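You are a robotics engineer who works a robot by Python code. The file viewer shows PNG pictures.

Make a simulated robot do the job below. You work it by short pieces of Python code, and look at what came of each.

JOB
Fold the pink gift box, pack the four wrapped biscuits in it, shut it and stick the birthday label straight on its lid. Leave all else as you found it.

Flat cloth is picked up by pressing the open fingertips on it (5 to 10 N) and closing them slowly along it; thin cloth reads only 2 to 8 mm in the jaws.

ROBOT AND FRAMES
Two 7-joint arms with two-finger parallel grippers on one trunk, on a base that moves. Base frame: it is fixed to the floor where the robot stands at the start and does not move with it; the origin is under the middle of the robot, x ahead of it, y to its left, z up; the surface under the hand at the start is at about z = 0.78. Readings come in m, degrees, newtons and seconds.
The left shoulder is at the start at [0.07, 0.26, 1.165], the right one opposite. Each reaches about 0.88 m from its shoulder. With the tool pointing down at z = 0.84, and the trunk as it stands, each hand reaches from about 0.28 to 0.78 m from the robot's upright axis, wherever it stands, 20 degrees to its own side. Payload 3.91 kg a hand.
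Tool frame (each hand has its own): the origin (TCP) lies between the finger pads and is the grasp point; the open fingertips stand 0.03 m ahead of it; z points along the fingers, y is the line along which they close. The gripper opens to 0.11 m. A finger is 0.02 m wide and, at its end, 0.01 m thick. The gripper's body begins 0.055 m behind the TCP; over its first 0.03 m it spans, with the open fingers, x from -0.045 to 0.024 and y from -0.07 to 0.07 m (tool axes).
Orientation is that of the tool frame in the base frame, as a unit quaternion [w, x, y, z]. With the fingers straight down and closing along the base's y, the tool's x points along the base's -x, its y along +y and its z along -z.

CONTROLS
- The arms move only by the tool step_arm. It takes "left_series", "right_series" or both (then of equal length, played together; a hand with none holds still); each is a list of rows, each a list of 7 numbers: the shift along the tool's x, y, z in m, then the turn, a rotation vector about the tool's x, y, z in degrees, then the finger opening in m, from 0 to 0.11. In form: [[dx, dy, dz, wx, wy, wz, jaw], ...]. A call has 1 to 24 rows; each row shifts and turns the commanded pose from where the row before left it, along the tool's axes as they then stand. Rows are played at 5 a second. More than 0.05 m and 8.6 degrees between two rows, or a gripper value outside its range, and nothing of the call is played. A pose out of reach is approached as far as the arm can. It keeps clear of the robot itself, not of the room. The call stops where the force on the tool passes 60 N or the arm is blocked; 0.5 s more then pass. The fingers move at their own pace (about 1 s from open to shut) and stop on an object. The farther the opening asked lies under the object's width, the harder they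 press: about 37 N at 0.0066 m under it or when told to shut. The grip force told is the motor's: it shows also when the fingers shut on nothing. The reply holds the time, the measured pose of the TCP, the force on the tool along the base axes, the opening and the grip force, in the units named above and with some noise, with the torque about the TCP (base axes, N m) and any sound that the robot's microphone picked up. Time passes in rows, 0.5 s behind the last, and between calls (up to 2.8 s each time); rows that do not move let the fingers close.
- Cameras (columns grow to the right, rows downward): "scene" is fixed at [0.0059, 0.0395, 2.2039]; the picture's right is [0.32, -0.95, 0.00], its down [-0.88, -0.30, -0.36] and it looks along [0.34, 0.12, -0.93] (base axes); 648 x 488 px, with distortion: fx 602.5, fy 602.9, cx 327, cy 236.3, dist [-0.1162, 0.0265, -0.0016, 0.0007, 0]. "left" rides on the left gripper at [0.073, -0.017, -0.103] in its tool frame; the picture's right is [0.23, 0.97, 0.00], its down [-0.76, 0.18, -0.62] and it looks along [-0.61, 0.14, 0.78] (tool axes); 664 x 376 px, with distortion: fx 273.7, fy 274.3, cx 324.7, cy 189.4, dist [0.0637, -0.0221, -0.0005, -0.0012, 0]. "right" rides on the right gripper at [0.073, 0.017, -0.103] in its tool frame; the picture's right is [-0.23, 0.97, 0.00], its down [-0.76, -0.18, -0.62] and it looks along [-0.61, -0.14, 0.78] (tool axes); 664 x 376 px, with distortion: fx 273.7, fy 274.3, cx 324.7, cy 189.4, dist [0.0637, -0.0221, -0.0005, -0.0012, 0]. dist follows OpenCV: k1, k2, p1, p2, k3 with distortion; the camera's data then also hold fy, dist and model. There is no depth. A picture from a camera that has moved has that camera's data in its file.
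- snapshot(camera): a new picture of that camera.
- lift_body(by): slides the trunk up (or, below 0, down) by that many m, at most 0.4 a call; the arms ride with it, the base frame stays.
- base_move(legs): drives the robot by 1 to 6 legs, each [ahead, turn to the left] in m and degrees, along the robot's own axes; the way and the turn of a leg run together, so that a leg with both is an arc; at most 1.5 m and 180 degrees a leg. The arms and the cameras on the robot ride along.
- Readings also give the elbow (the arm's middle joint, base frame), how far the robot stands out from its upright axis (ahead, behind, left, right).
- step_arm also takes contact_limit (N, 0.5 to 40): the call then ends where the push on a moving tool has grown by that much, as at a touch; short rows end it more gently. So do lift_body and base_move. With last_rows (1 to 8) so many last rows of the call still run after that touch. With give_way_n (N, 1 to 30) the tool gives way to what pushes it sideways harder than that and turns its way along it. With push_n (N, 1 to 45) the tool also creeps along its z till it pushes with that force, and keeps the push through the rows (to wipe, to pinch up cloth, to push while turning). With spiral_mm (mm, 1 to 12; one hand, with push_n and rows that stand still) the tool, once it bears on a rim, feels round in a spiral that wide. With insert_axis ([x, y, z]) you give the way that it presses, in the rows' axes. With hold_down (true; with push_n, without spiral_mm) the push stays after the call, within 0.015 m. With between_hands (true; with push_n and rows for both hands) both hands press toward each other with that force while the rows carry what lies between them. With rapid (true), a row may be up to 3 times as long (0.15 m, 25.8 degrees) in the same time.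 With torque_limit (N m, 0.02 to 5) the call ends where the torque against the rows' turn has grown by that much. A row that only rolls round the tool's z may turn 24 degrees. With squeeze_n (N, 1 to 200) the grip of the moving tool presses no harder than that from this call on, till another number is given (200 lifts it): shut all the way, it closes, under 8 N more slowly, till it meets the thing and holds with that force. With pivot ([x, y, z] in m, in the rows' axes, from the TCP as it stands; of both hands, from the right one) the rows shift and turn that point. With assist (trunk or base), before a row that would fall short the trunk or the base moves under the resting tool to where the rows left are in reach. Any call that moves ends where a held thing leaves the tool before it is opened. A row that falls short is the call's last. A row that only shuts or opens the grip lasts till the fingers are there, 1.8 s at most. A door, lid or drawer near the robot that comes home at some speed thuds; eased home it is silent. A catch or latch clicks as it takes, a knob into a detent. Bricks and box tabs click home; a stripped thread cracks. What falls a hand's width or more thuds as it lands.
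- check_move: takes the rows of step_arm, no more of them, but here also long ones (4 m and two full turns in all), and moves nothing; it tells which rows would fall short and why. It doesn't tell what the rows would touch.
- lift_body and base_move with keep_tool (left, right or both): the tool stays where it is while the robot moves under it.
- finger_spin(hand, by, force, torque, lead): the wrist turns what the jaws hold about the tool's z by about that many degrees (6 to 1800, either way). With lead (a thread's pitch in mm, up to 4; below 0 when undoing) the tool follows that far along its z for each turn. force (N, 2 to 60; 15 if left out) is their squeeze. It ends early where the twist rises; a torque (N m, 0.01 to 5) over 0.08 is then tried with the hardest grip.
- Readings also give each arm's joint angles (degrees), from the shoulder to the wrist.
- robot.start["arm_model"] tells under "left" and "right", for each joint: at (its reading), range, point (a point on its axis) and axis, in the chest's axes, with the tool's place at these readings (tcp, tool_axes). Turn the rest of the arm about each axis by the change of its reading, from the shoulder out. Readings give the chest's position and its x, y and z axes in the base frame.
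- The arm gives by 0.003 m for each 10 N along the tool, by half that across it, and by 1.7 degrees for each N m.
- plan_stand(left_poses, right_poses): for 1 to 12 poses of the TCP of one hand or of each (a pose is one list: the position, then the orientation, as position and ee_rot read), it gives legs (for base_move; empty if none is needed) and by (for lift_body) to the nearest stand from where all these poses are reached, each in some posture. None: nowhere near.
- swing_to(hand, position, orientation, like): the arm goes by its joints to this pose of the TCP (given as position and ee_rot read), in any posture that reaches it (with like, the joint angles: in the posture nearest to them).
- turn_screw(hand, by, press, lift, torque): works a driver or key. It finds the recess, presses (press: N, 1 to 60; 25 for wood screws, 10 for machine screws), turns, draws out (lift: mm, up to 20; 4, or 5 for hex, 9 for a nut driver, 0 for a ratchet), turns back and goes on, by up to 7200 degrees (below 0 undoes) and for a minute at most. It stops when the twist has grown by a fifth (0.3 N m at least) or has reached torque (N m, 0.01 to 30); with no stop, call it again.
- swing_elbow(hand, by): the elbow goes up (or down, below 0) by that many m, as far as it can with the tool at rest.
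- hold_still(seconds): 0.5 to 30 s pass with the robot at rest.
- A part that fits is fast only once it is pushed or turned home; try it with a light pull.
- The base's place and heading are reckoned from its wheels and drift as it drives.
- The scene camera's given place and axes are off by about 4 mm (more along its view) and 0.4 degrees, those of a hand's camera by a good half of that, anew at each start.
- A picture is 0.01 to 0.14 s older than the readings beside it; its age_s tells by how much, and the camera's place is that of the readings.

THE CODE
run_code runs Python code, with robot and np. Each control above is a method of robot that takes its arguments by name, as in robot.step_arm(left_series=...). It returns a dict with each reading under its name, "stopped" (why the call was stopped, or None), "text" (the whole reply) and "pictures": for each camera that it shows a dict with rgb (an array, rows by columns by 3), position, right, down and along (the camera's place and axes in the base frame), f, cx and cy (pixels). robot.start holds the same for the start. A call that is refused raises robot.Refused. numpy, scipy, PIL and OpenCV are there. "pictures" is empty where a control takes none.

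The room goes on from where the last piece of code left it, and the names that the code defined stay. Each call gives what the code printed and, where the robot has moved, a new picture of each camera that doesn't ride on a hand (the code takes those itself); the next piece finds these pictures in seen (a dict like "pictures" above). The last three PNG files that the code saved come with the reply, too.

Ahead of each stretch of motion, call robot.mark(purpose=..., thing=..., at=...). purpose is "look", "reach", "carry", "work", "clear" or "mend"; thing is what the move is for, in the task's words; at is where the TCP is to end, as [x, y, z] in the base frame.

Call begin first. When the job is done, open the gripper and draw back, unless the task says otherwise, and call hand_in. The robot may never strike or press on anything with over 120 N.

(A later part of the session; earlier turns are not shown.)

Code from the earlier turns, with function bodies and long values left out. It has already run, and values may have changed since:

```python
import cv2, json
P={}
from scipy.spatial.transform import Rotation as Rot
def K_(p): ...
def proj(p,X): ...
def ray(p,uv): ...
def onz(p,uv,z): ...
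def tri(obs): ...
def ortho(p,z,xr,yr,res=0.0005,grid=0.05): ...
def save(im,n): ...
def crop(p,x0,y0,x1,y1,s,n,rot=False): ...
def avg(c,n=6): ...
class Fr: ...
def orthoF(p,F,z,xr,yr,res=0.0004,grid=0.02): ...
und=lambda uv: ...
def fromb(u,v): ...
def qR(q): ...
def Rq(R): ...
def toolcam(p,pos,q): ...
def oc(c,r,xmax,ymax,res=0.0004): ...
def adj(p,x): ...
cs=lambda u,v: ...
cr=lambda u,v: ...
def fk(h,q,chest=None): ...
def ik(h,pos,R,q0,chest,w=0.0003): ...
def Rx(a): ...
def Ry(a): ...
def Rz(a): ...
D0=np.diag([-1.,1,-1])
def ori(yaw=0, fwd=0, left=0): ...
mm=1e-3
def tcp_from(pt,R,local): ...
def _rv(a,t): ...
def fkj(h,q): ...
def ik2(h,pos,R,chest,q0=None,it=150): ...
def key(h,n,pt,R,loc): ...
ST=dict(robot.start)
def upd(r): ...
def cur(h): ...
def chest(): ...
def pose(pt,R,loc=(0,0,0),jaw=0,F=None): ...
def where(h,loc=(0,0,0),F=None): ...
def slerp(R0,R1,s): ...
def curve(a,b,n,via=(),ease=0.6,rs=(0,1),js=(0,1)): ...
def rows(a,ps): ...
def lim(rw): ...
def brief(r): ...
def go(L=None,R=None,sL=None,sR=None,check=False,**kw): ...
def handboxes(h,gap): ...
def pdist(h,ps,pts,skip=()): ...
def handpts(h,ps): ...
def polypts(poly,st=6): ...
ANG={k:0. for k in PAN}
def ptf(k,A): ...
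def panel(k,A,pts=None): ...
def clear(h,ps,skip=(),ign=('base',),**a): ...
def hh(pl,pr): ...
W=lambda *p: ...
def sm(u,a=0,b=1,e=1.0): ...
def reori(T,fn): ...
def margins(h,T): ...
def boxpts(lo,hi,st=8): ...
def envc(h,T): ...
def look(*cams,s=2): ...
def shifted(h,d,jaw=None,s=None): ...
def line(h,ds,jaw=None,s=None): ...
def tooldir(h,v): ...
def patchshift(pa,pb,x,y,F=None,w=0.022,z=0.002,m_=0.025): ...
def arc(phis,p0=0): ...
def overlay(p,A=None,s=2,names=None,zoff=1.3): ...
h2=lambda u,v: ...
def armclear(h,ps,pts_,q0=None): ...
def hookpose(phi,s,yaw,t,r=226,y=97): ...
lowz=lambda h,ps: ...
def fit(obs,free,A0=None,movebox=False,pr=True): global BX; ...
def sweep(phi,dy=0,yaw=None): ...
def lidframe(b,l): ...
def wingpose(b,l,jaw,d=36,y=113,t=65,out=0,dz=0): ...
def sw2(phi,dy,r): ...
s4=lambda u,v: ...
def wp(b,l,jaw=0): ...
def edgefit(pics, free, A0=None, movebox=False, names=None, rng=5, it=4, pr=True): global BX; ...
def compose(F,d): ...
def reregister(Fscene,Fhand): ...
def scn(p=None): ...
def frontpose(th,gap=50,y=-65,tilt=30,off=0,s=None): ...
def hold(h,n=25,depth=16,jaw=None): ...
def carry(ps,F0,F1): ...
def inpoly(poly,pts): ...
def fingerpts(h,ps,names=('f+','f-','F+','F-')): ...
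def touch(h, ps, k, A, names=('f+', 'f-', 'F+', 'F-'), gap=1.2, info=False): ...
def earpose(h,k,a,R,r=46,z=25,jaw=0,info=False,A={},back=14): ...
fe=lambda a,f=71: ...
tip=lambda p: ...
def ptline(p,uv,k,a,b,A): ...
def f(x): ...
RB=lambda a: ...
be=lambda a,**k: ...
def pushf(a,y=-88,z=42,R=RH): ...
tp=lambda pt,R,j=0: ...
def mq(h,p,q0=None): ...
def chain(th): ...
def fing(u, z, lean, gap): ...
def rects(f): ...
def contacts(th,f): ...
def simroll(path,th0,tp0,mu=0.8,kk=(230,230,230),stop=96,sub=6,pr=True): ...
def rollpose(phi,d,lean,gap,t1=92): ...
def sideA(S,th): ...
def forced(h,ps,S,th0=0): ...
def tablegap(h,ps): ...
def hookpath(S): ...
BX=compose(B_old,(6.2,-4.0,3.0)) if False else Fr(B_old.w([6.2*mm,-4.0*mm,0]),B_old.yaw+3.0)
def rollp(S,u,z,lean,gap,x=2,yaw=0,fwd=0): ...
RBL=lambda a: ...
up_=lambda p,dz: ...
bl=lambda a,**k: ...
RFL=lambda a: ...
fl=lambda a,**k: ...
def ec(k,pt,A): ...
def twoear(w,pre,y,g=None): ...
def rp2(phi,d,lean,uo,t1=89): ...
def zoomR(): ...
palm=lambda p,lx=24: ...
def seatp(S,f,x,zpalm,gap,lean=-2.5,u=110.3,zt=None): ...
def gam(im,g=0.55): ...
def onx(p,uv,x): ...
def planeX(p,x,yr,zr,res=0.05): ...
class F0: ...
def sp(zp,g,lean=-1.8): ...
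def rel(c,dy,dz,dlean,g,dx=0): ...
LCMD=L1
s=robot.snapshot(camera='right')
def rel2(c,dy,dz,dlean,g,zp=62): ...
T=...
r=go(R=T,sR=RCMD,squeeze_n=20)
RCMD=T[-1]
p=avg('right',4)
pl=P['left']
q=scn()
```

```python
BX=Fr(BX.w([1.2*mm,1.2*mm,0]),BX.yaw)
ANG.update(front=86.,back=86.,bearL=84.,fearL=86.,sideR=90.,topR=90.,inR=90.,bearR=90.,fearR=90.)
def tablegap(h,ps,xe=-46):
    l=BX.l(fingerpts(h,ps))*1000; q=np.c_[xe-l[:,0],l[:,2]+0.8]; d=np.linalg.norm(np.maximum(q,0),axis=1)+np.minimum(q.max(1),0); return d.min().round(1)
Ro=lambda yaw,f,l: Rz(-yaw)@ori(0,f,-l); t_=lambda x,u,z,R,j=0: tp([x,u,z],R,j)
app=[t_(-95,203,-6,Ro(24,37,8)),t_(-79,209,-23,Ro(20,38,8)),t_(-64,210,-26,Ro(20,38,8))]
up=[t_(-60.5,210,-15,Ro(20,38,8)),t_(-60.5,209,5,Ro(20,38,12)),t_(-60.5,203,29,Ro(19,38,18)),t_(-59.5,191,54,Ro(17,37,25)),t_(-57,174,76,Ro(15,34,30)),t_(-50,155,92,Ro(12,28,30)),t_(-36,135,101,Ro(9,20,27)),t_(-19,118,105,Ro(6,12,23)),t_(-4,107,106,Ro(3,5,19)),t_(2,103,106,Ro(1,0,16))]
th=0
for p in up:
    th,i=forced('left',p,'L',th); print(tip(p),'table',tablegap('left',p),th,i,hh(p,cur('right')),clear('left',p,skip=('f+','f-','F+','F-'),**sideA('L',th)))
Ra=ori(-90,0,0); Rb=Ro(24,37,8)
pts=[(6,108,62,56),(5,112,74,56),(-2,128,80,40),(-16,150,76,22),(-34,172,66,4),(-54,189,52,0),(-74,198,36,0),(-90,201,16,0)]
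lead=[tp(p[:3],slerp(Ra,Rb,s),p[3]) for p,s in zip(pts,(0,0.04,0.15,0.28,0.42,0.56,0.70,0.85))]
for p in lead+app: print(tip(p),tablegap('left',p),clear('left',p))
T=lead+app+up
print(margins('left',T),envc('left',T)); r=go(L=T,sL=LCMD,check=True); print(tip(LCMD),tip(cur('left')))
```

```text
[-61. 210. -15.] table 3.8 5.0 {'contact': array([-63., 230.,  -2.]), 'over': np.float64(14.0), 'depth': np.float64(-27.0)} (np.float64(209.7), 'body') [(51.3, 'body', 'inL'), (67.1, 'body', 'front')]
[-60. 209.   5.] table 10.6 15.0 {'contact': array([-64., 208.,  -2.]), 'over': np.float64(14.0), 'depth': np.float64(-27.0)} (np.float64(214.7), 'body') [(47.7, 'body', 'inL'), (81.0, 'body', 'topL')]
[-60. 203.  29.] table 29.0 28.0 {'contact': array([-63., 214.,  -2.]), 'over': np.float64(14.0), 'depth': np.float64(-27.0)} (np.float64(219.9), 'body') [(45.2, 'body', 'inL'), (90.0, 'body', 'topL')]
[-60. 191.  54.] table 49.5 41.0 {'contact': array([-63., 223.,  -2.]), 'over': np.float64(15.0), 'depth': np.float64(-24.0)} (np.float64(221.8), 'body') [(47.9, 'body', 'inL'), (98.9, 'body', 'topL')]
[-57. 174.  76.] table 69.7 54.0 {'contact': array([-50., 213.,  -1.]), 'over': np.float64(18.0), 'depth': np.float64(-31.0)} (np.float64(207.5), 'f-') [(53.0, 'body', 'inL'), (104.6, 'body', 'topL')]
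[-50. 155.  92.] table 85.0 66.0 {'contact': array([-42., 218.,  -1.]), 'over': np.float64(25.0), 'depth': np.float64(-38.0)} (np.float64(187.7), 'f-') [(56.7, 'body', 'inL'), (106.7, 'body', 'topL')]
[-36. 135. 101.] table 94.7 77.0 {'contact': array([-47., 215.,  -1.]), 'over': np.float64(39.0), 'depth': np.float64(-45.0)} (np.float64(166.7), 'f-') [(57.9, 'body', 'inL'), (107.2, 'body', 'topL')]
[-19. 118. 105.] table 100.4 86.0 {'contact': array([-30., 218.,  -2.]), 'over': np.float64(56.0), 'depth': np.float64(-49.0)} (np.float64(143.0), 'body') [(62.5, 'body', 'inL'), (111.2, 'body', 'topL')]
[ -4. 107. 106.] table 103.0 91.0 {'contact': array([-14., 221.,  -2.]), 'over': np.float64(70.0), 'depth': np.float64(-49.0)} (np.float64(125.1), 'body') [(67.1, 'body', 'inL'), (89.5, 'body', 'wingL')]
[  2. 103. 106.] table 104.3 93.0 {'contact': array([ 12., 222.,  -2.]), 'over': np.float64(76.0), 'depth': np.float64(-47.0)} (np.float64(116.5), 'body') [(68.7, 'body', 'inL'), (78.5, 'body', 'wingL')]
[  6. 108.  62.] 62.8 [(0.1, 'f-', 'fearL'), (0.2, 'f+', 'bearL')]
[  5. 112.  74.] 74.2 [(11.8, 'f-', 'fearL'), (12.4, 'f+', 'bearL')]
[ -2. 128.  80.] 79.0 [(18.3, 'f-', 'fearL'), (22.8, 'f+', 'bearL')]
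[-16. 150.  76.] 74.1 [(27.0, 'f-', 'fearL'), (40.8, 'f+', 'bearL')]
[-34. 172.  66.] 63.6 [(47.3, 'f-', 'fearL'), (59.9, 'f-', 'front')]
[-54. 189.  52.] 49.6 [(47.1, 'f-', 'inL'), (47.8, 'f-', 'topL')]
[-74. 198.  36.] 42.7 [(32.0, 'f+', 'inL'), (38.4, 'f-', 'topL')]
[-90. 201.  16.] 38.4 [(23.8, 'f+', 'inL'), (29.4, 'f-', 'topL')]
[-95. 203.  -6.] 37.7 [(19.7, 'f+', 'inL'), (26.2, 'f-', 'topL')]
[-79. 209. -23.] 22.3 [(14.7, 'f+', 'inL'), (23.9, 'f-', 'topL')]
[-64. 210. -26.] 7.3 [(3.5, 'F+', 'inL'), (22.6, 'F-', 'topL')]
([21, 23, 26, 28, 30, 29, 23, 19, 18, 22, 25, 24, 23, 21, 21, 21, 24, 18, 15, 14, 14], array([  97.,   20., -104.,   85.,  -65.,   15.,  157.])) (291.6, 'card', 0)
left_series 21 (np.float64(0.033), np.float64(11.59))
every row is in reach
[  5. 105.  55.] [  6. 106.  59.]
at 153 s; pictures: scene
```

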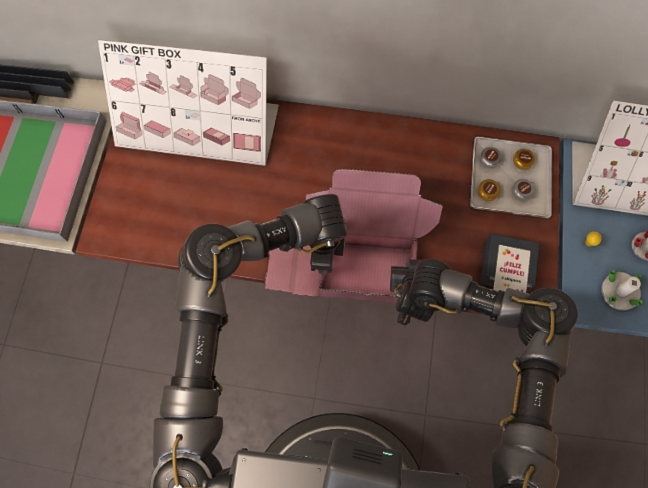

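```python
from scipy.interpolate import PchipInterpolator, CubicSpline
from scipy.spatial.transform import Slerp
def flow(a,way,v=0.036,w=7.8,j=0.022,e0=1.0,e1=1.0,n=None):
    ps=[a]+list(way); tp_=np.array([p[0]+p[1][:,2]*.03 for p in ps]); Rs=Rot.from_matrix([p[1] for p in ps]); js=np.array([p[2] for p in ps])
    c=[max(np.linalg.norm(ps[i+1][0]-ps[i][0])/v,np.degrees((Rs[i].inv()*Rs[i+1]).magnitude())/w,abs(js[i+1]-js[i])/j,0.05) for i in range(len(way))]
    s=np.r_[0,np.cumsum(c)]; L=s[-1]; n=n or int(np.ceil(L+(e0+e1)/2))
    tt=np.linspace(0,n,n*20+1); vel=np.minimum(1,np.minimum((tt+1e-3)/max(e0,1e-3),(n-tt+1e-3)/max(e1,1e-3))); u=np.r_[0,np.cumsum((vel[1:]+vel[:-1])/2)]; u=(u/u[-1]*L)[20::20]; u=np.clip(u,0,L)
    f=PchipInterpolator(s,tp_); sl=Slerp(s,Rs); out=[]
    for x in u:
        R=sl(x).as_matrix(); out.append((f(x)-R[:,2]*.03,R,float(np.interp(x,s,js))))
    return out
T=flow(LCMD,lead+app,v=0.034)
print(len(T),lim(rows(LCMD,T)))
for p in T: print(tip(p),round(p[2]*1000),tablegap('left',p),clear('left',p)[0])
R1=rel2(RCMD,0,3,2.0,0)
robot.mark(purpose='reach',thing='pink gift box left side wall (hook its front edge)',at=[float(v) for v in T[-1][0]])
r=go(L=T,sL=LCMD,R=[R1]*len(T),sR=RCMD,squeeze_n=25); RCMD=R1
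look('left'); save(overlay(P['left'],{},names=['base','front','fearL','bearL','sideL','inL']),'left.png')
p=avg('right',4); P['right']=p; save(planeX(p,-64,(-124,-84),(46,76),0.04),'a.png')
q=scn(); save(overlay(q,{},s=4)[450:1350,950:2000],'b.png')
```

```text
13 (np.float64(0.0267), np.float64(7.36))
[  6. 110.  68.] 56 68.9 (6.3, 'f-', 'fearL')
[  1. 122.  79.] 45 78.6 (17.1, 'f-', 'fearL')
[ -8. 138.  79.] 32 77.4 (20.3, 'f-', 'fearL')
[-19. 154.  75.] 19 72.7 (30.2, 'f-', 'fearL')
[-31. 169.  68.] 7 65.3 (44.2, 'f-', 'fearL')
[-45. 182.  59.] 2 56.4 (54.3, 'f-', 'topL')
[-59. 191.  49.] 0 47.0 (43.7, 'f-', 'inL')
[-72. 198.  38.] 0 43.0 (33.1, 'f+', 'inL')
[-84. 200.  25.] 0 40.1 (27.9, 'f+', 'inL')
[-91. 201.  12.] 0 37.8 (21.9, 'f+', 'inL')
[-95. 203.  -1.] 0 37.6 (19.3, 'f+', 'inL')
[-80. 209. -23.] 0 22.8 (15.0, 'f+', 'inL')
[-64. 210. -26.] 0 7.3 (3.5, 'F+', 'inL')
t 156.1 stopped None
left joints allow a turn about the tool's z of: [290.0, -60.0] | right joints allow a turn about the tool's z of: [220.0, -360.0]
  left tcp [-82.1 221.2  -3.6] F [ 0.7  0.1 -0.2] T [ 0.01 -0.    0.01] gap 0.0001 grip 17.4 q [  66   51 -102  120  -25  -43  112]
  right tcp [  16.  -108.7   34.8] F [-2.   4.8 30.1] T [ 0.53  1.61 -0.14] gap 0.0093 grip 20.1 q [ 77  18 -97  98 -70 -53 162]
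at 156 s; pictures: scene, left.png, a.png, b.png
```

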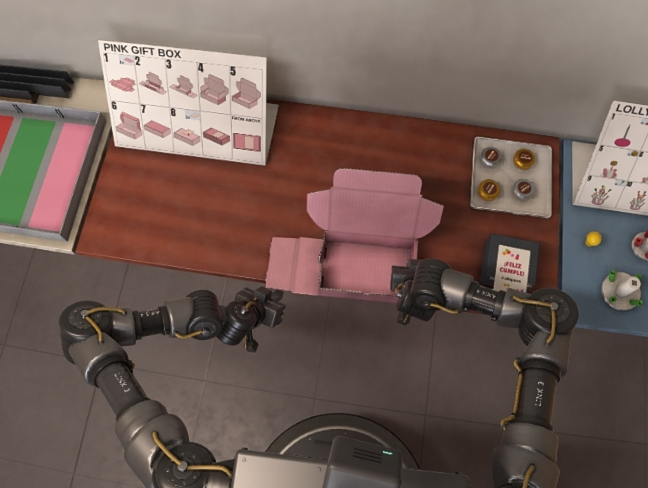

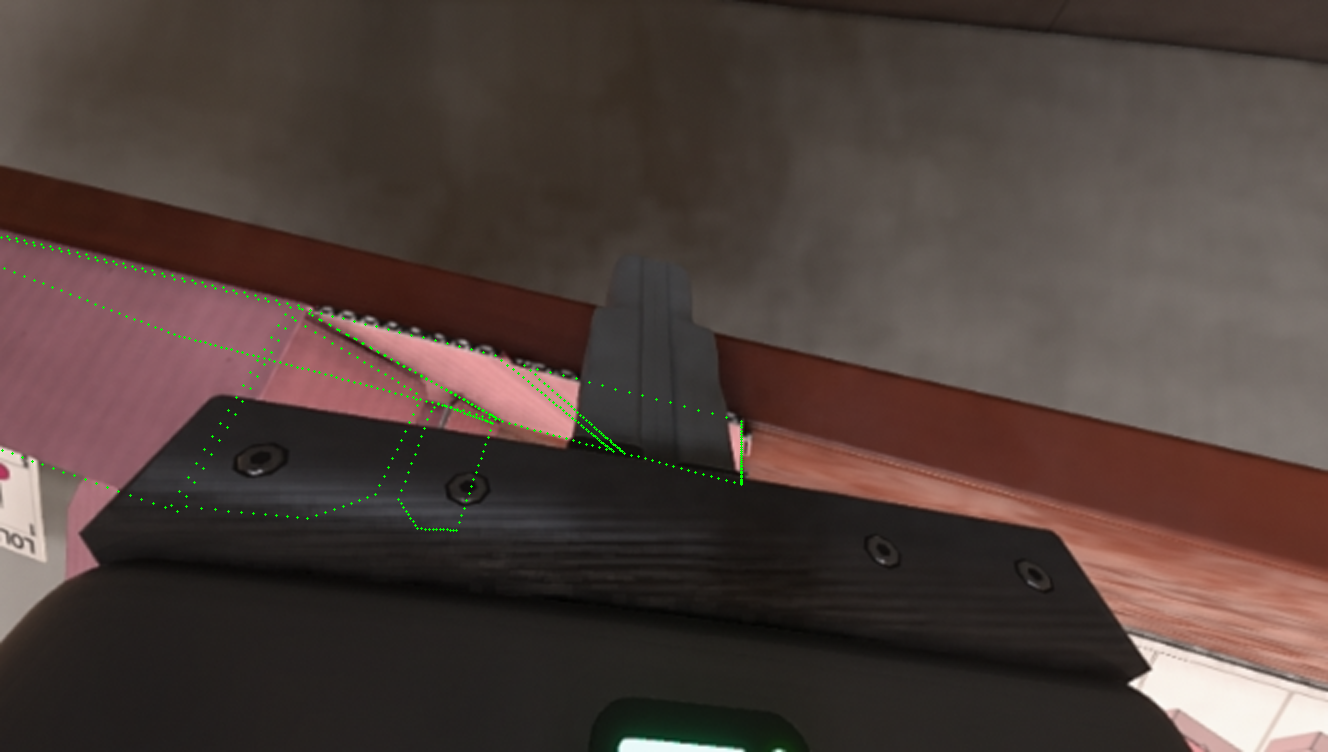

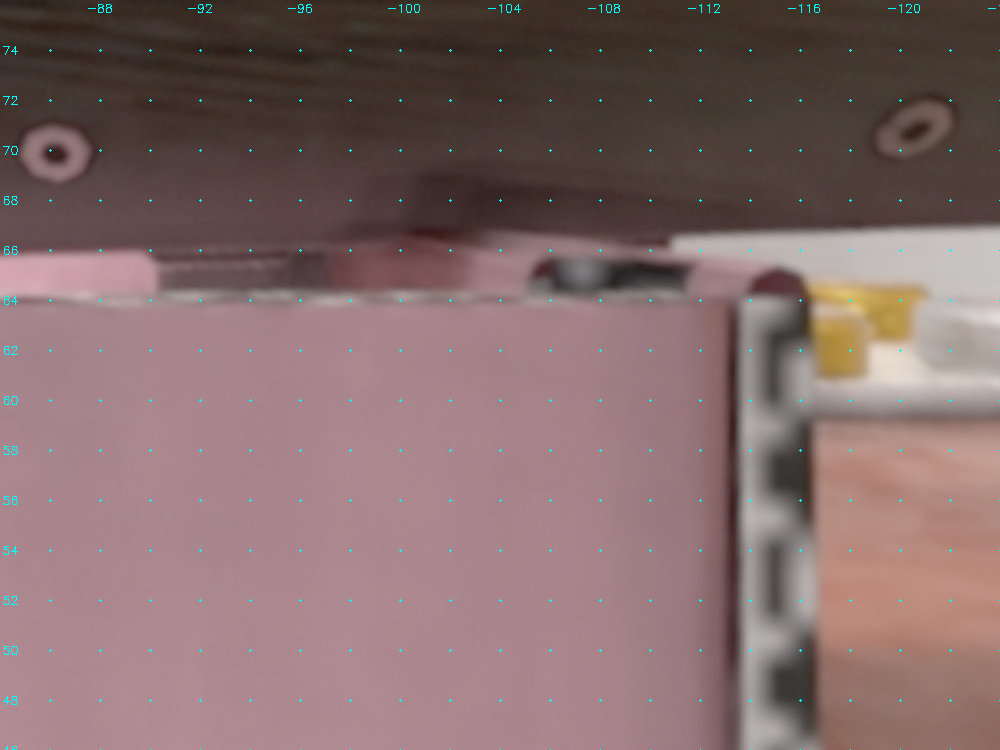

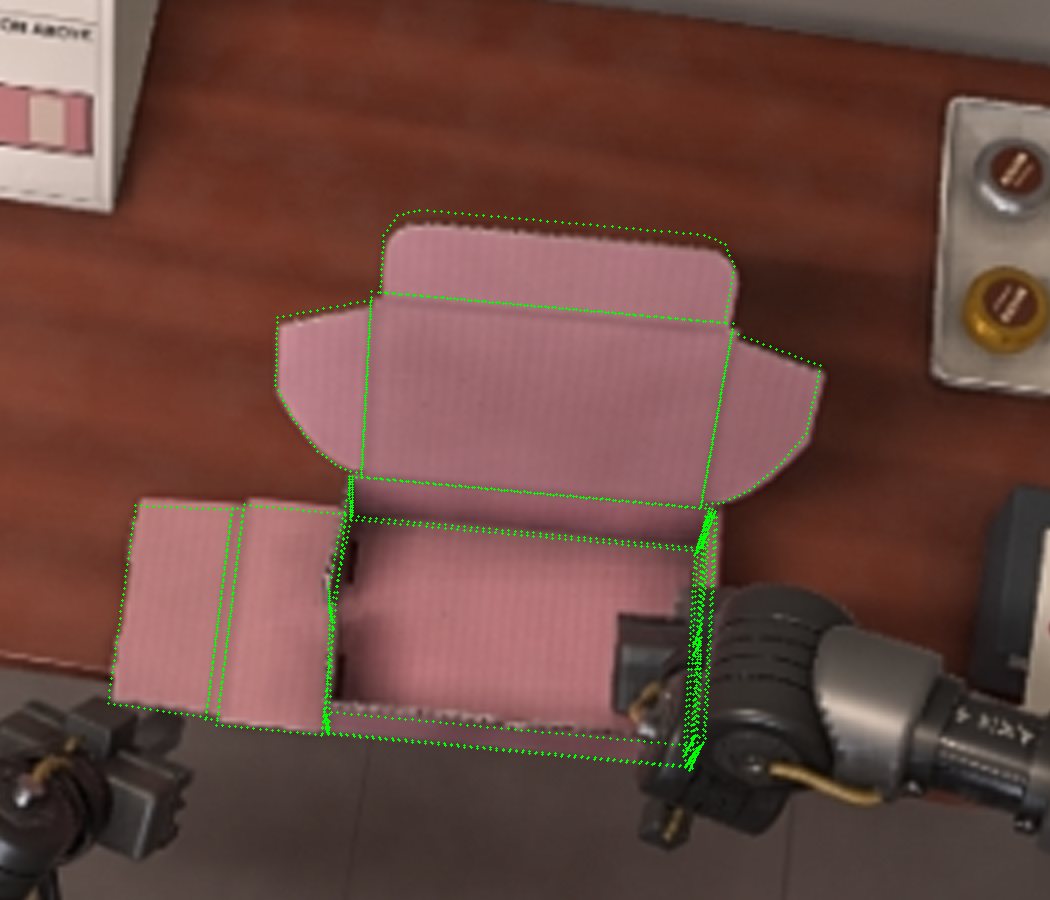

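```python
ANG.update(front=89.,back=88.)
c=cur('left'); T=flow(c,up,v=0.028,e0=1,e1=1); print(len(T),lim(rows(c,T)))
robot.mark(purpose='work',thing='pink gift box left side wall (fold up)',at=[float(v) for v in T[-1][0]])
r=go(L=T); LCMD=T[-1]
A=dict(sideL=90,topL=13,inL=10)
look('left'); save(overlay(P['left'],A,names=['base','front','back','sideL','inL','inR']),'left.png')
q=scn(); save(overlay(q,A,s=4)[450:1350,950:2000],'b.png')
```

```text
10 (np.float64(0.0274), np.float64(7.58))
t 158.6 stopped None
left joints allow a turn about the tool's z of: [350.0, -20.0]
  left tcp [  1.8 110.1 137.3] F [-1.4  2.3  0.7] T [ 0.03  0.04 -0.02] gap 0.0001 grip 18.2 q [ 94  20 -99  84 -69  12 156]
  right tcp [  15.7 -110.2   35.2] F [-4.9  1.6 30.2] T [ 0.44  1.38 -0.53] gap 0.0094 grip 20.7 q [ 76  18 -98  97 -70 -53 162]
at 159 s; pictures: scene, left.png, b.png
```

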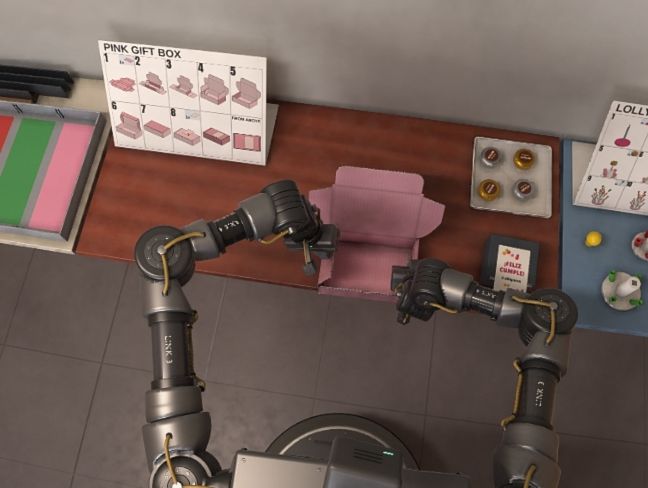

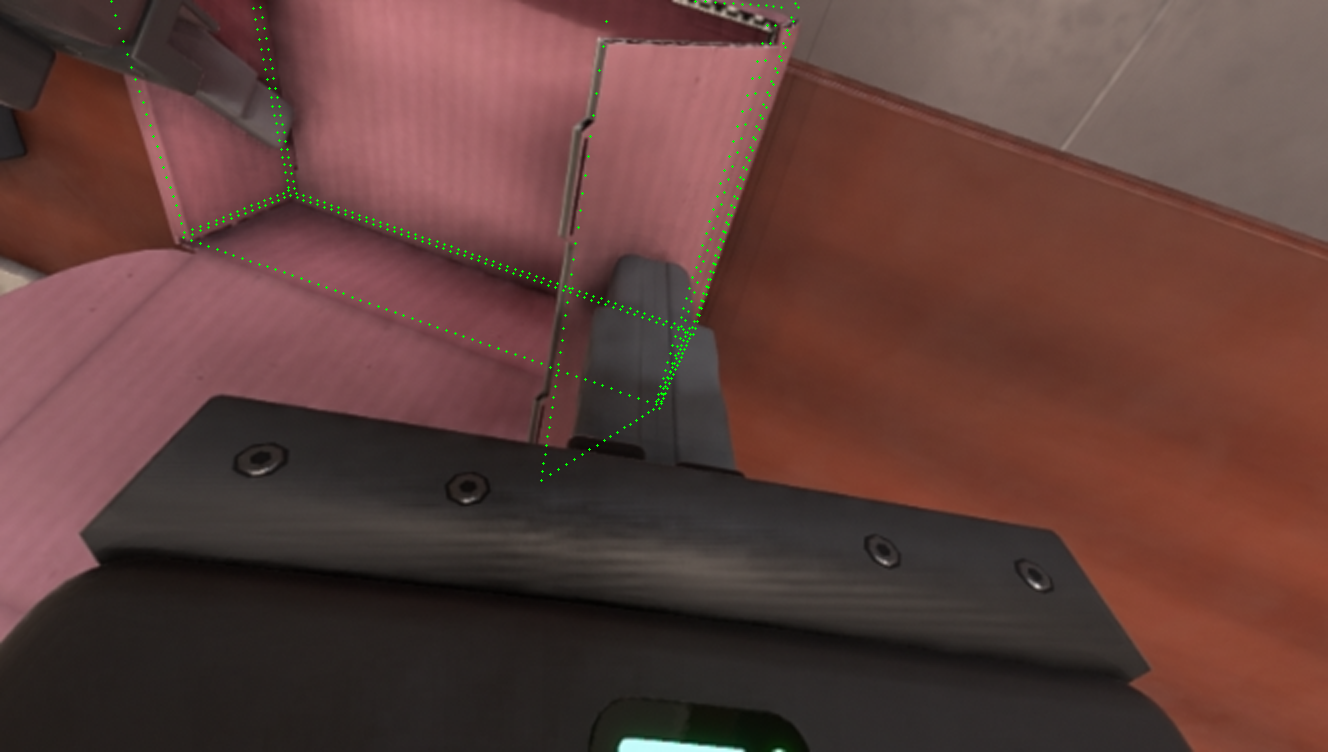

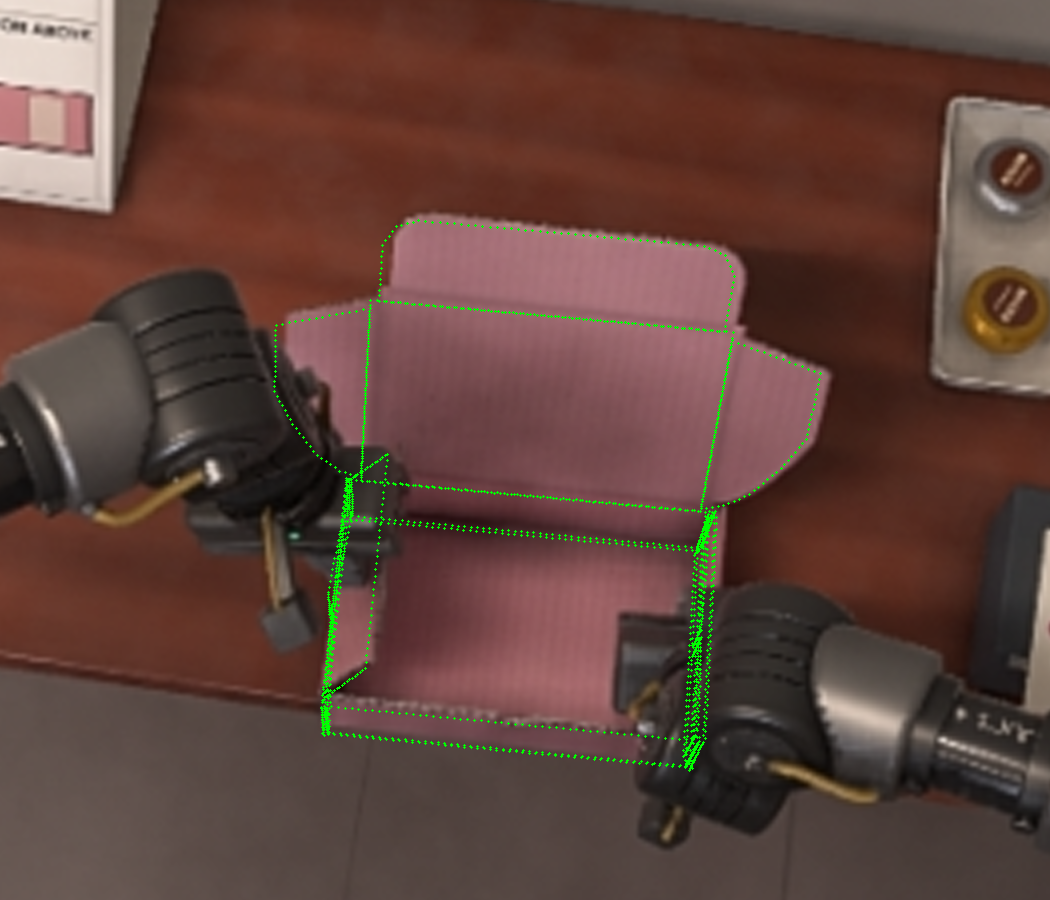

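```python
pl=avg('left',10); P['left']=pl
save(cv2.resize(gam(pl['rgb'][0:135,50:200],0.7),None,fx=7,fy=7,interpolation=cv2.INTER_CUBIC),'a.png')
obs=[(pl,h2(799,22),'sideL',(-69.5,176,-1.2)),(pl,h2(602,41),'inL',(-62.5,243.5,0)),(pl,h2(773,44),'inL',(-65.5,183,0)),(pl,h2(577,127),'inL',(-48,247,0)),(pl,h2(540,399),'inL',(27,247,0)),(pl,h2(176,244),'sideR',(73.5,-176,-1.2)),(pl,h2(298,196),'base',(70.8,-104))]
a,d=fit(obs,['sideL','inL'],A0=A,movebox=True)
obs2=[(q,s4(832,372),'wingR',(249,-155)),(q,s4(284,322),'wingL',(249,155)),(q,s4(380,292),'lid',(273,102)),(q,s4(745,326),'lid',(273,-102)),(q,s4(519,718),'front',(-124,0,0)),(q,s4(727,509),'sideR',(73.5,-176,-1.2))]
a2,d2=fit(obs2,['lid'],movebox=True)
```

```text
{'sideL': 88.9, 'inL': 15.2} [ 5.29 -0.09 -0.99] res [-2.5  2.6  0.9 -1.3  1.5  0.1  0.6 -2.3 -1.   1.8 -2.  -1.1  2.   3.1]
{'lid': -23.2} [ 4.63 -4.73 -0.38] res [-0.4 -0.5  0.5 -0.9  0.1  0.6 -0.4  0.7 -0.1  0.8  0.2 -0.7]
at 159 s; pictures: a.png
```

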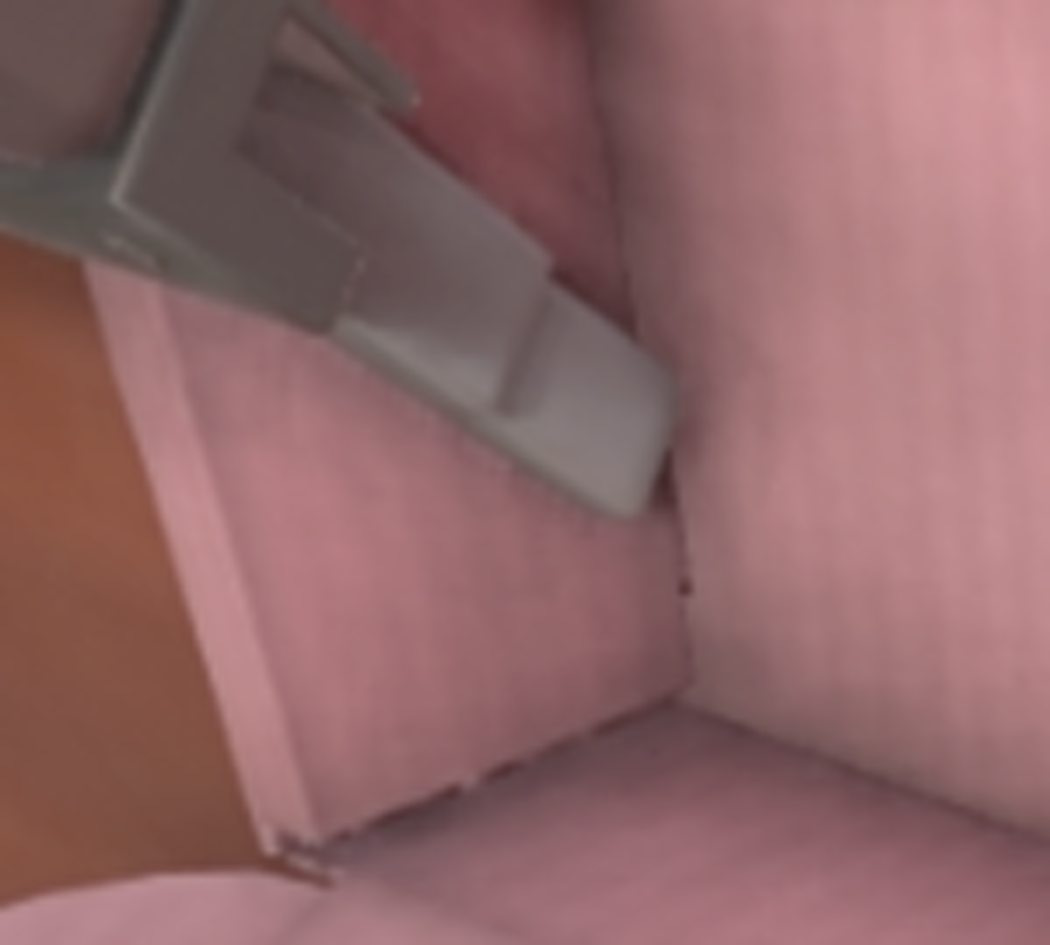

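```python
BX=Fr(BX.w([5*mm,-1.6*mm,0]),BX.yaw-0.7); ANG.update(lid=-23.2,sideL=89.,topL=13.,inL=14.,bearL=89.,fearL=89.)
print(tip(LCMD),where('left',(0,0,30)))
RP=[rollpose(*a,t1=89) for a in [(34,40,15,12),(46,40,15,25),(59,40,15,38),(73,40,15,48),(87,40,14,52)]]
RP+=[rp2(102,39,13,120),rp2(115,39,11,118.5),rp2(127,39,9,117),rp2(138,40,7,115.8),rp2(148,42,5,114.8),rp2(157,45,3,114.2)]
T=[rollp('L',*p,x=x) for p,x in zip(RP,[-2,-1,0,1,2,2.5,2.5,2.5,2.5,2.5,2.5])]
for p,t in zip(RP,T): print(np.round(p,1),hh(t,cur('right')),(BX.l(t[0]+t[1]@np.array([0,t[2]/2,.03]))*1000).round(0))
print(margins('left',T))
robot.mark(purpose='work',thing='pink gift box left inner wall (roll in over the ears)',at=[float(v) for v in T[-1][0]])
r=go(L=T,contact_limit=14); LCMD=T[-1]; print(BX.l(T[-1][0])*1000)
A=dict(sideL=89,topL=80,inL=77)
look('left'); save(overlay(P['left'],A,names=['base','front','back','sideL','inL']),'left.png')
```

```text
[ -4. 105. 106.] [ -4.8 103.5 108.4]
[ 99.1 103.8  15.   12. ] (np.float64(116.1), 'body') [ -2. 111. 101.]
[91.8 98.5 15.  25. ] (np.float64(112.3), 'body') [ -1. 116.  92.]
[85.2 91.2 15.  38. ] (np.float64(108.9), 'body') [ -0. 122.  81.]
[80.1 82.1 15.  48. ] (np.float64(105.8), 'body') [  1. 126.  70.]
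[68.6 74.3 14.  52. ] (np.float64(93.2), 'body') [  2. 119.  62.]
[69.2 63.4 13.  52.1] (np.float64(91.1), 'body') [  2. 120.  52.]
[71.2 54.3 11.  48.2] (np.float64(87.9), 'body') [  2. 118.  45.]
[74.7 46.5  9.  42.9] (np.float64(85.6), 'body') [  2. 117.  40.]
[78.5 39.4  7.  37.6] (np.float64(83.8), 'body') [  3. 116.  35.]
[82.5 32.7  5.  32.4] (np.float64(82.4), 'body') [  2. 115.  30.]
[86.9 26.1  3.  27.4] (np.float64(81.3), 'body') [  3. 114.  25.]
([14, 15, 15, 16, 16, 16, 16, 15, 15, 15, 15], array([  92.,    8., -113.,   74.,  -66.,   10.,  157.]))
t 162.6 stopped stopped in row 11 (left hand): the force on the tool changed by as much as was asked; the commanded pose now lies on the row's line, as far along as the tool got
left joints allow a turn about the tool's z of: [350.0, -20.0] | stopped in row 11 (left hand): the force on the tool changed by as much as was asked; the commanded pose now lies on the row's line, as far along as the tool got
  left tcp [  3.5 103.4  64.4] F [ 0.7  4.2 -2.6] T [ 0.11  0.01 -0.04] gap 0.027 grip 4.8 q [  90   12 -105   75  -70    6  154]
  right tcp [  13.6 -110.3   37.4] F [ 0.6 -2.8  5.8] T [0.35 0.37 0.  ] gap 0.0093 grip 20.0 q [ 76  19 -97  98 -70 -53 162]
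[  2.5        102.11181792  55.32695509]
at 163 s; pictures: scene, left.png
```

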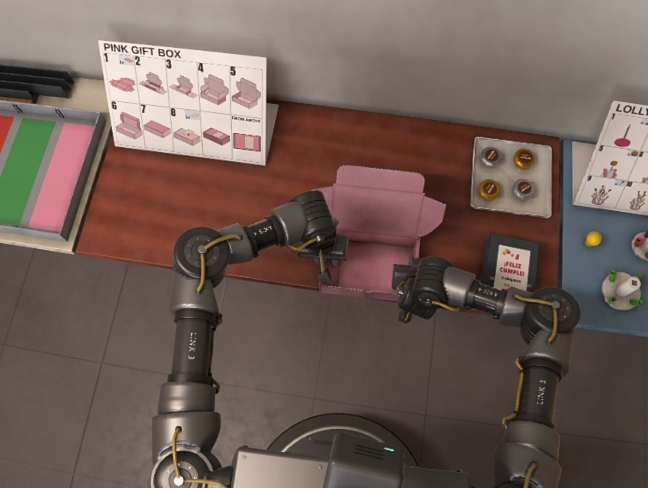

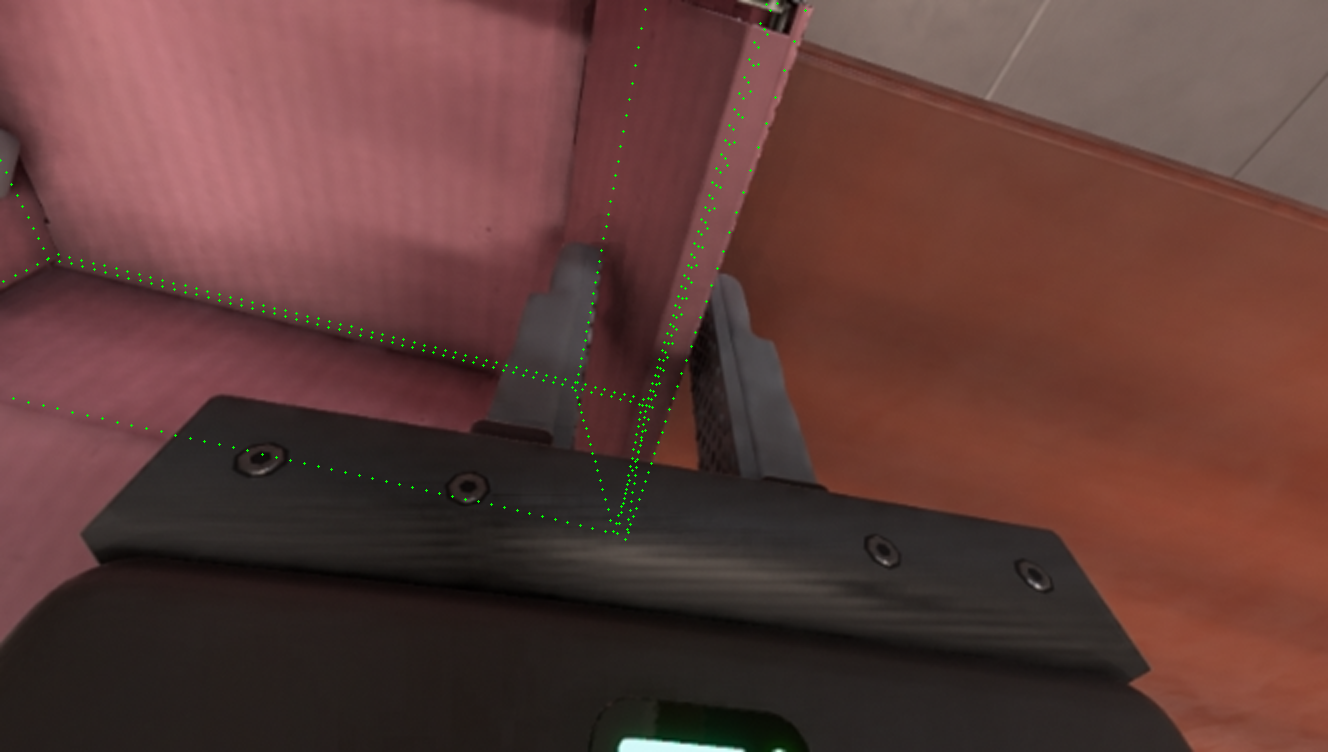

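```python
pl=avg('left',10); P['left']=pl
save(cv2.resize(gam(pl['rgb'][0:130,270:420],0.7),None,fx=7,fy=7,interpolation=cv2.INTER_CUBIC),'a.png')
q=scn(); save(overlay(q,A,s=4)[450:1350,950:2000],'b.png')
p=avg('right',4); save(planeX(p,-66,(-124,-84),(46,76),0.04),'c.png')
c=cur('left'); print('lean',np.degrees(Rot.from_matrix(BX.R.T@c[1]@D0.T).as_rotvec()).round(1),'outer pad',where('left',(0,13.5,30)),'inner pad',where('left',(0,-13.5,30)),(BX.l(pl['position'])*1000).round(0))
```

```text
lean [-6.4 -0.5 -0.2] outer pad [  3.8 113.5  33.1] inner pad [ 3.7 86.6 36.1] [-71.  98. 168.]
at 163 s; pictures: a.png, b.png, c.png
```

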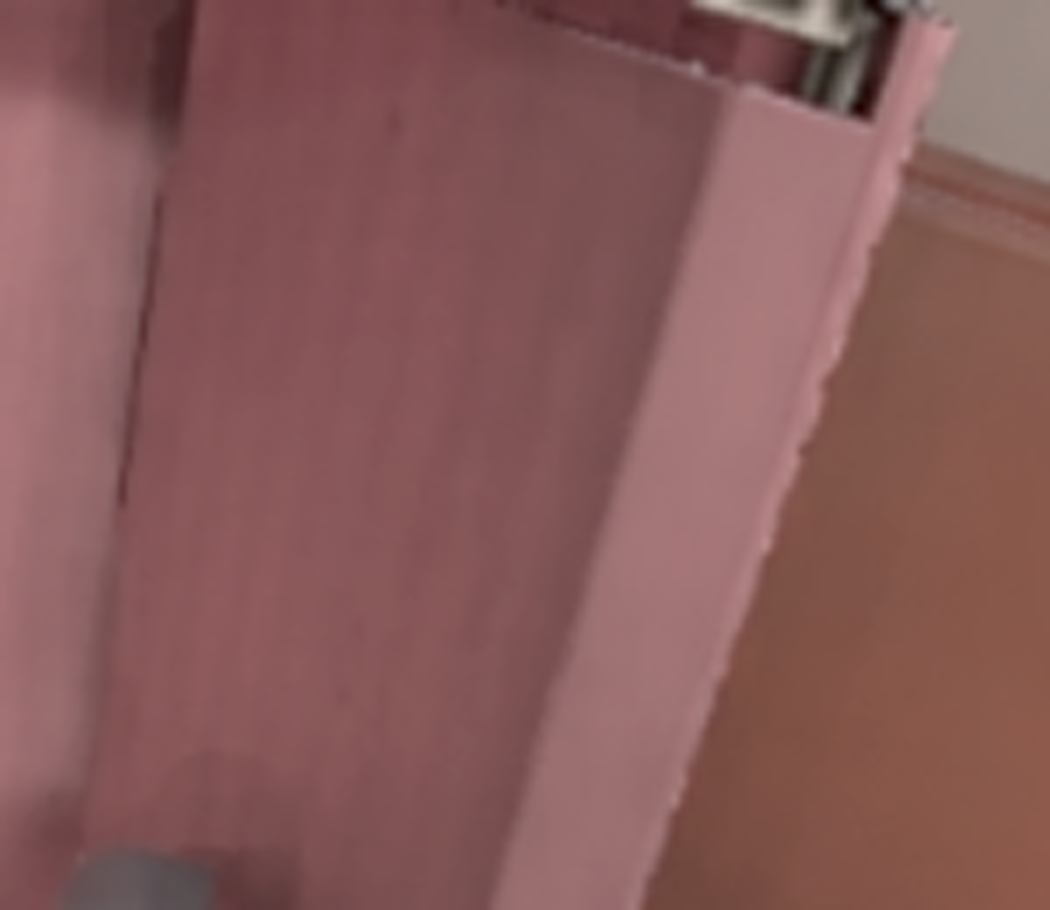

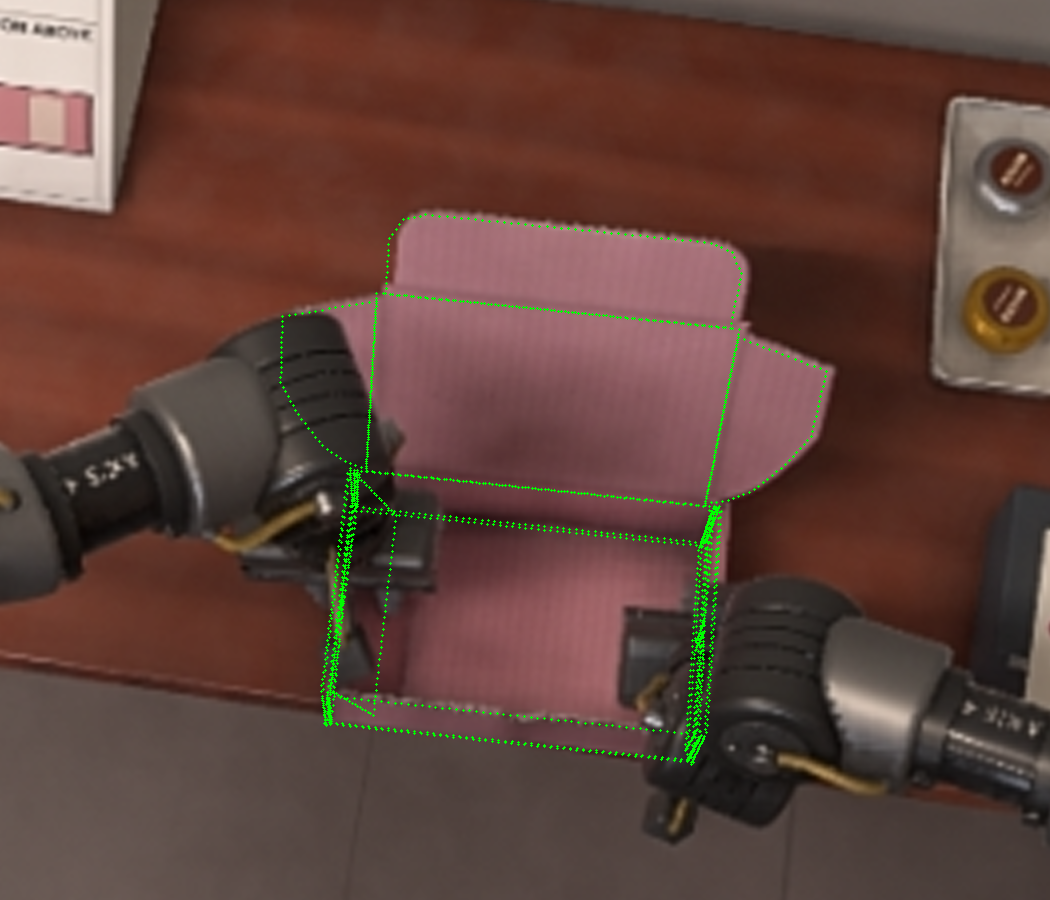

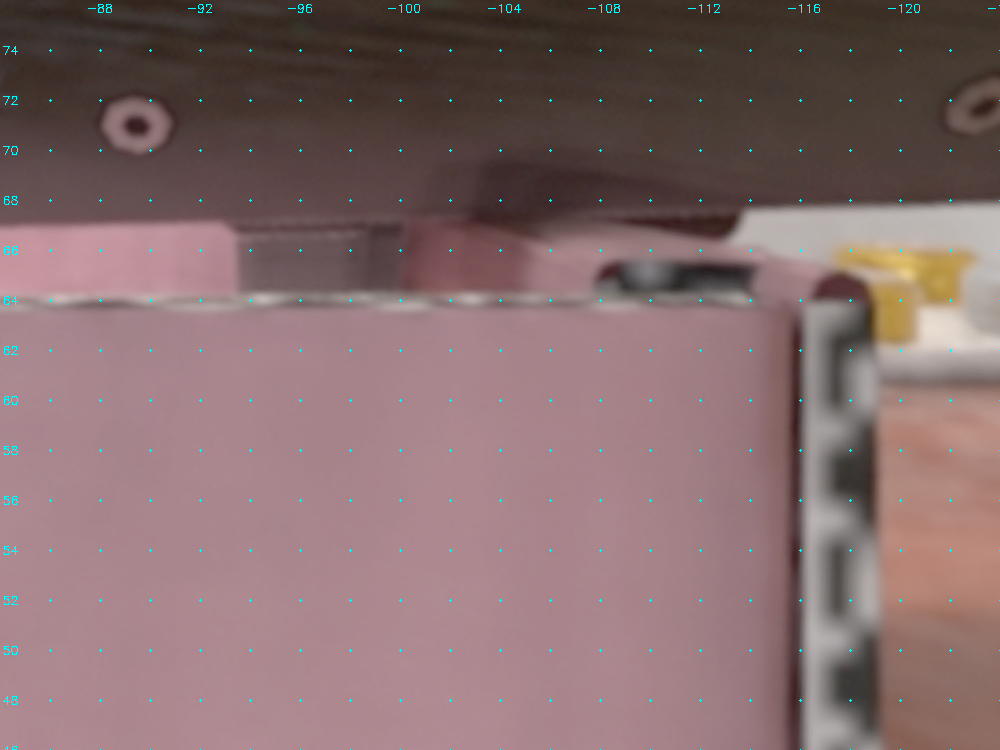

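```python
T=[seatp('L',f,x,0,g,lean=l,u=u,zt=z) for f,x,z,l,g,u in ((4,6,30,4,23,102.6),(11,11,26,2,19.5,104.3),(18,17,23,0,16,106.1),(25,22,22,-1,12.5,108.3),(32,28,22,-1.3,12.5,108.6),(38,33,22.5,-1.3,12.5,108.6),(42,36,23,-1.3,12.5,108.6))]
spL=lambda zp,g=5: seatp('L',42,36,zp,g,lean=-1.3,u=108.6+max(0,68-zp)*0.12+1.1)
T+=[spL(zp) for zp in (71,70,68,64,60,56,53,52,52,52,52)]
for t in T[:9]: print(tip(t),palm(t),hh(t,cur('right')))
r=go(L=T,check=True)
if 'short' not in r['text']:
    robot.mark(purpose='work',thing='pink gift box left inner wall (press out and down, tabs into slots)',at=[float(v) for v in spL(66)[0]])
    r=go(L=T,squeeze_n=10); LCMD=T[-1]; print(palm(cur('left')),where('left',(0,0,30))); print([k for k in r if not k.startswith(('left','right'))])
    p=avg('left',4); P['left']=p; save(planeX(p,-66,(84,124),(46,76),0.04),'b.png')
```

```text
[  6. 103.  30.] [-23.9 108.4 112.9] (np.float64(87.5), 'body')
[ 11. 104.  26.] [-28.8 107.1 104.8] (np.float64(86.1), 'body')
[ 17. 106.  23.] [-32.1 106.1  96.4] (np.float64(84.3), 'body')
[ 22. 108.  22.] [-35.7 107.1  88.9] (np.float64(84.2), 'body')
[ 28. 109.  22.] [-37.4 107.3  81.4] (np.float64(83.8), 'body')
[ 33. 109.  23.] [-38.2 107.4  74.7] (np.float64(83.8), 'body')
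[ 36. 109.  23.] [-38.7 107.5  70.1] (np.float64(83.8), 'body')
[ 36. 110.  22.] [-38.7 108.6  68.8] (np.float64(84.9), 'body')
[ 36. 110.  21.] [-38.7 108.6  67.8] (np.float64(84.9), 'body')
left_series 18 (np.float64(0.0047), np.float64(7.28))
every row is in reach
t 166.2 stopped None
left joints allow a turn about the tool's z of: [360.0, -210.0]
  left tcp [ 14.6 102.8  38.4] F [-3.9 -8.1 29.4] T [-0.64  0.2  -0.36] gap 0.0252 grip 11.5 q [ 75  18 -96  98 -66 -56 159]
  right tcp [  13.8 -110.5   37. ] F [8.1 2.1 3.6] T [ 0.16  1.03 -0.62] gap 0.0095 grip 20.6 q [ 76  18 -97  96 -71 -52 163]
[-40.  104.3  63.3] [ 34.7 102.1  16.1]
['stopped', 'text', 't', 'trunk travel left (down, up)', 'robot x, y, heading', 'stands out', 'chest position', 'chest axes', 'pictures']
at 166 s; pictures: scene, b.png
```

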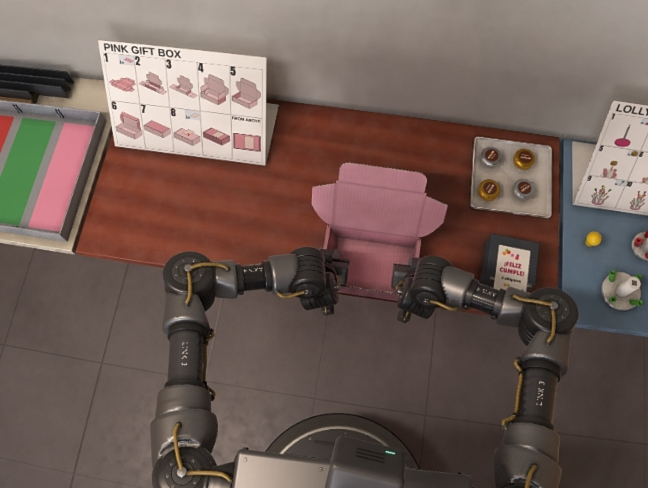

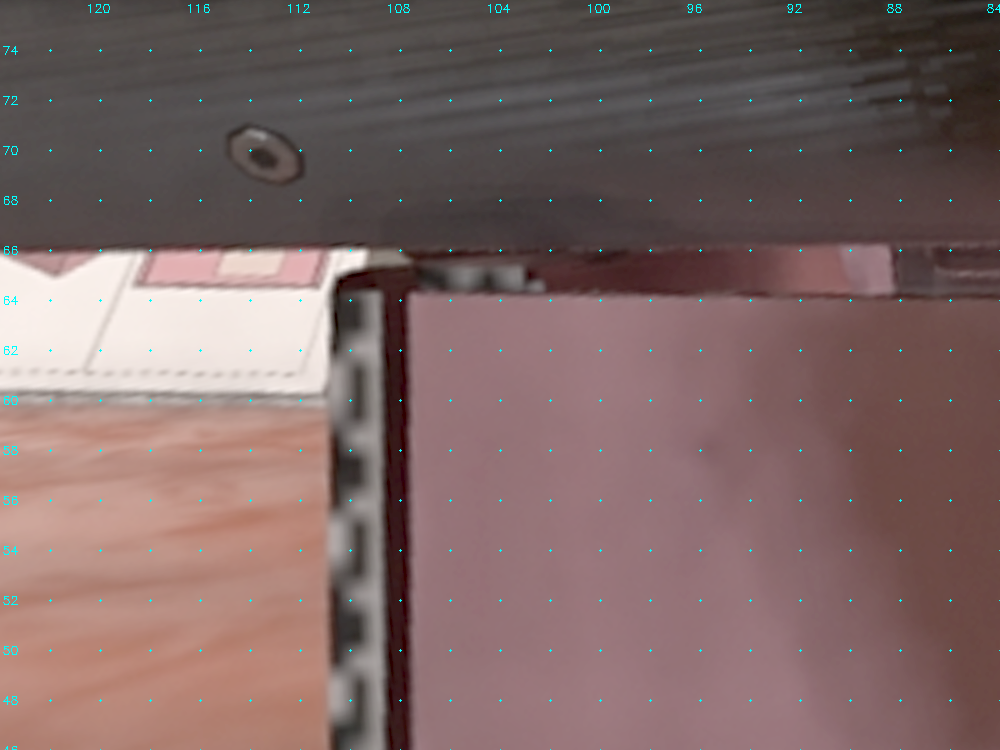

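```python
q=scn(); save(overlay(q,dict(sideL=90,topL=90,inL=80),s=4)[450:1350,950:2000],'b.png')
look('left'); save(overlay(P['left'],dict(sideL=90,topL=90,inL=80),names=['front','sideL','base'],zoff=-1.2),'left.png')
look('right'); save(overlay(P['right'],{},names=['front','sideR','base'],zoff=-1.2),'right.png')
```

```text
at 166 s; pictures: b.png, left.png, right.png
```

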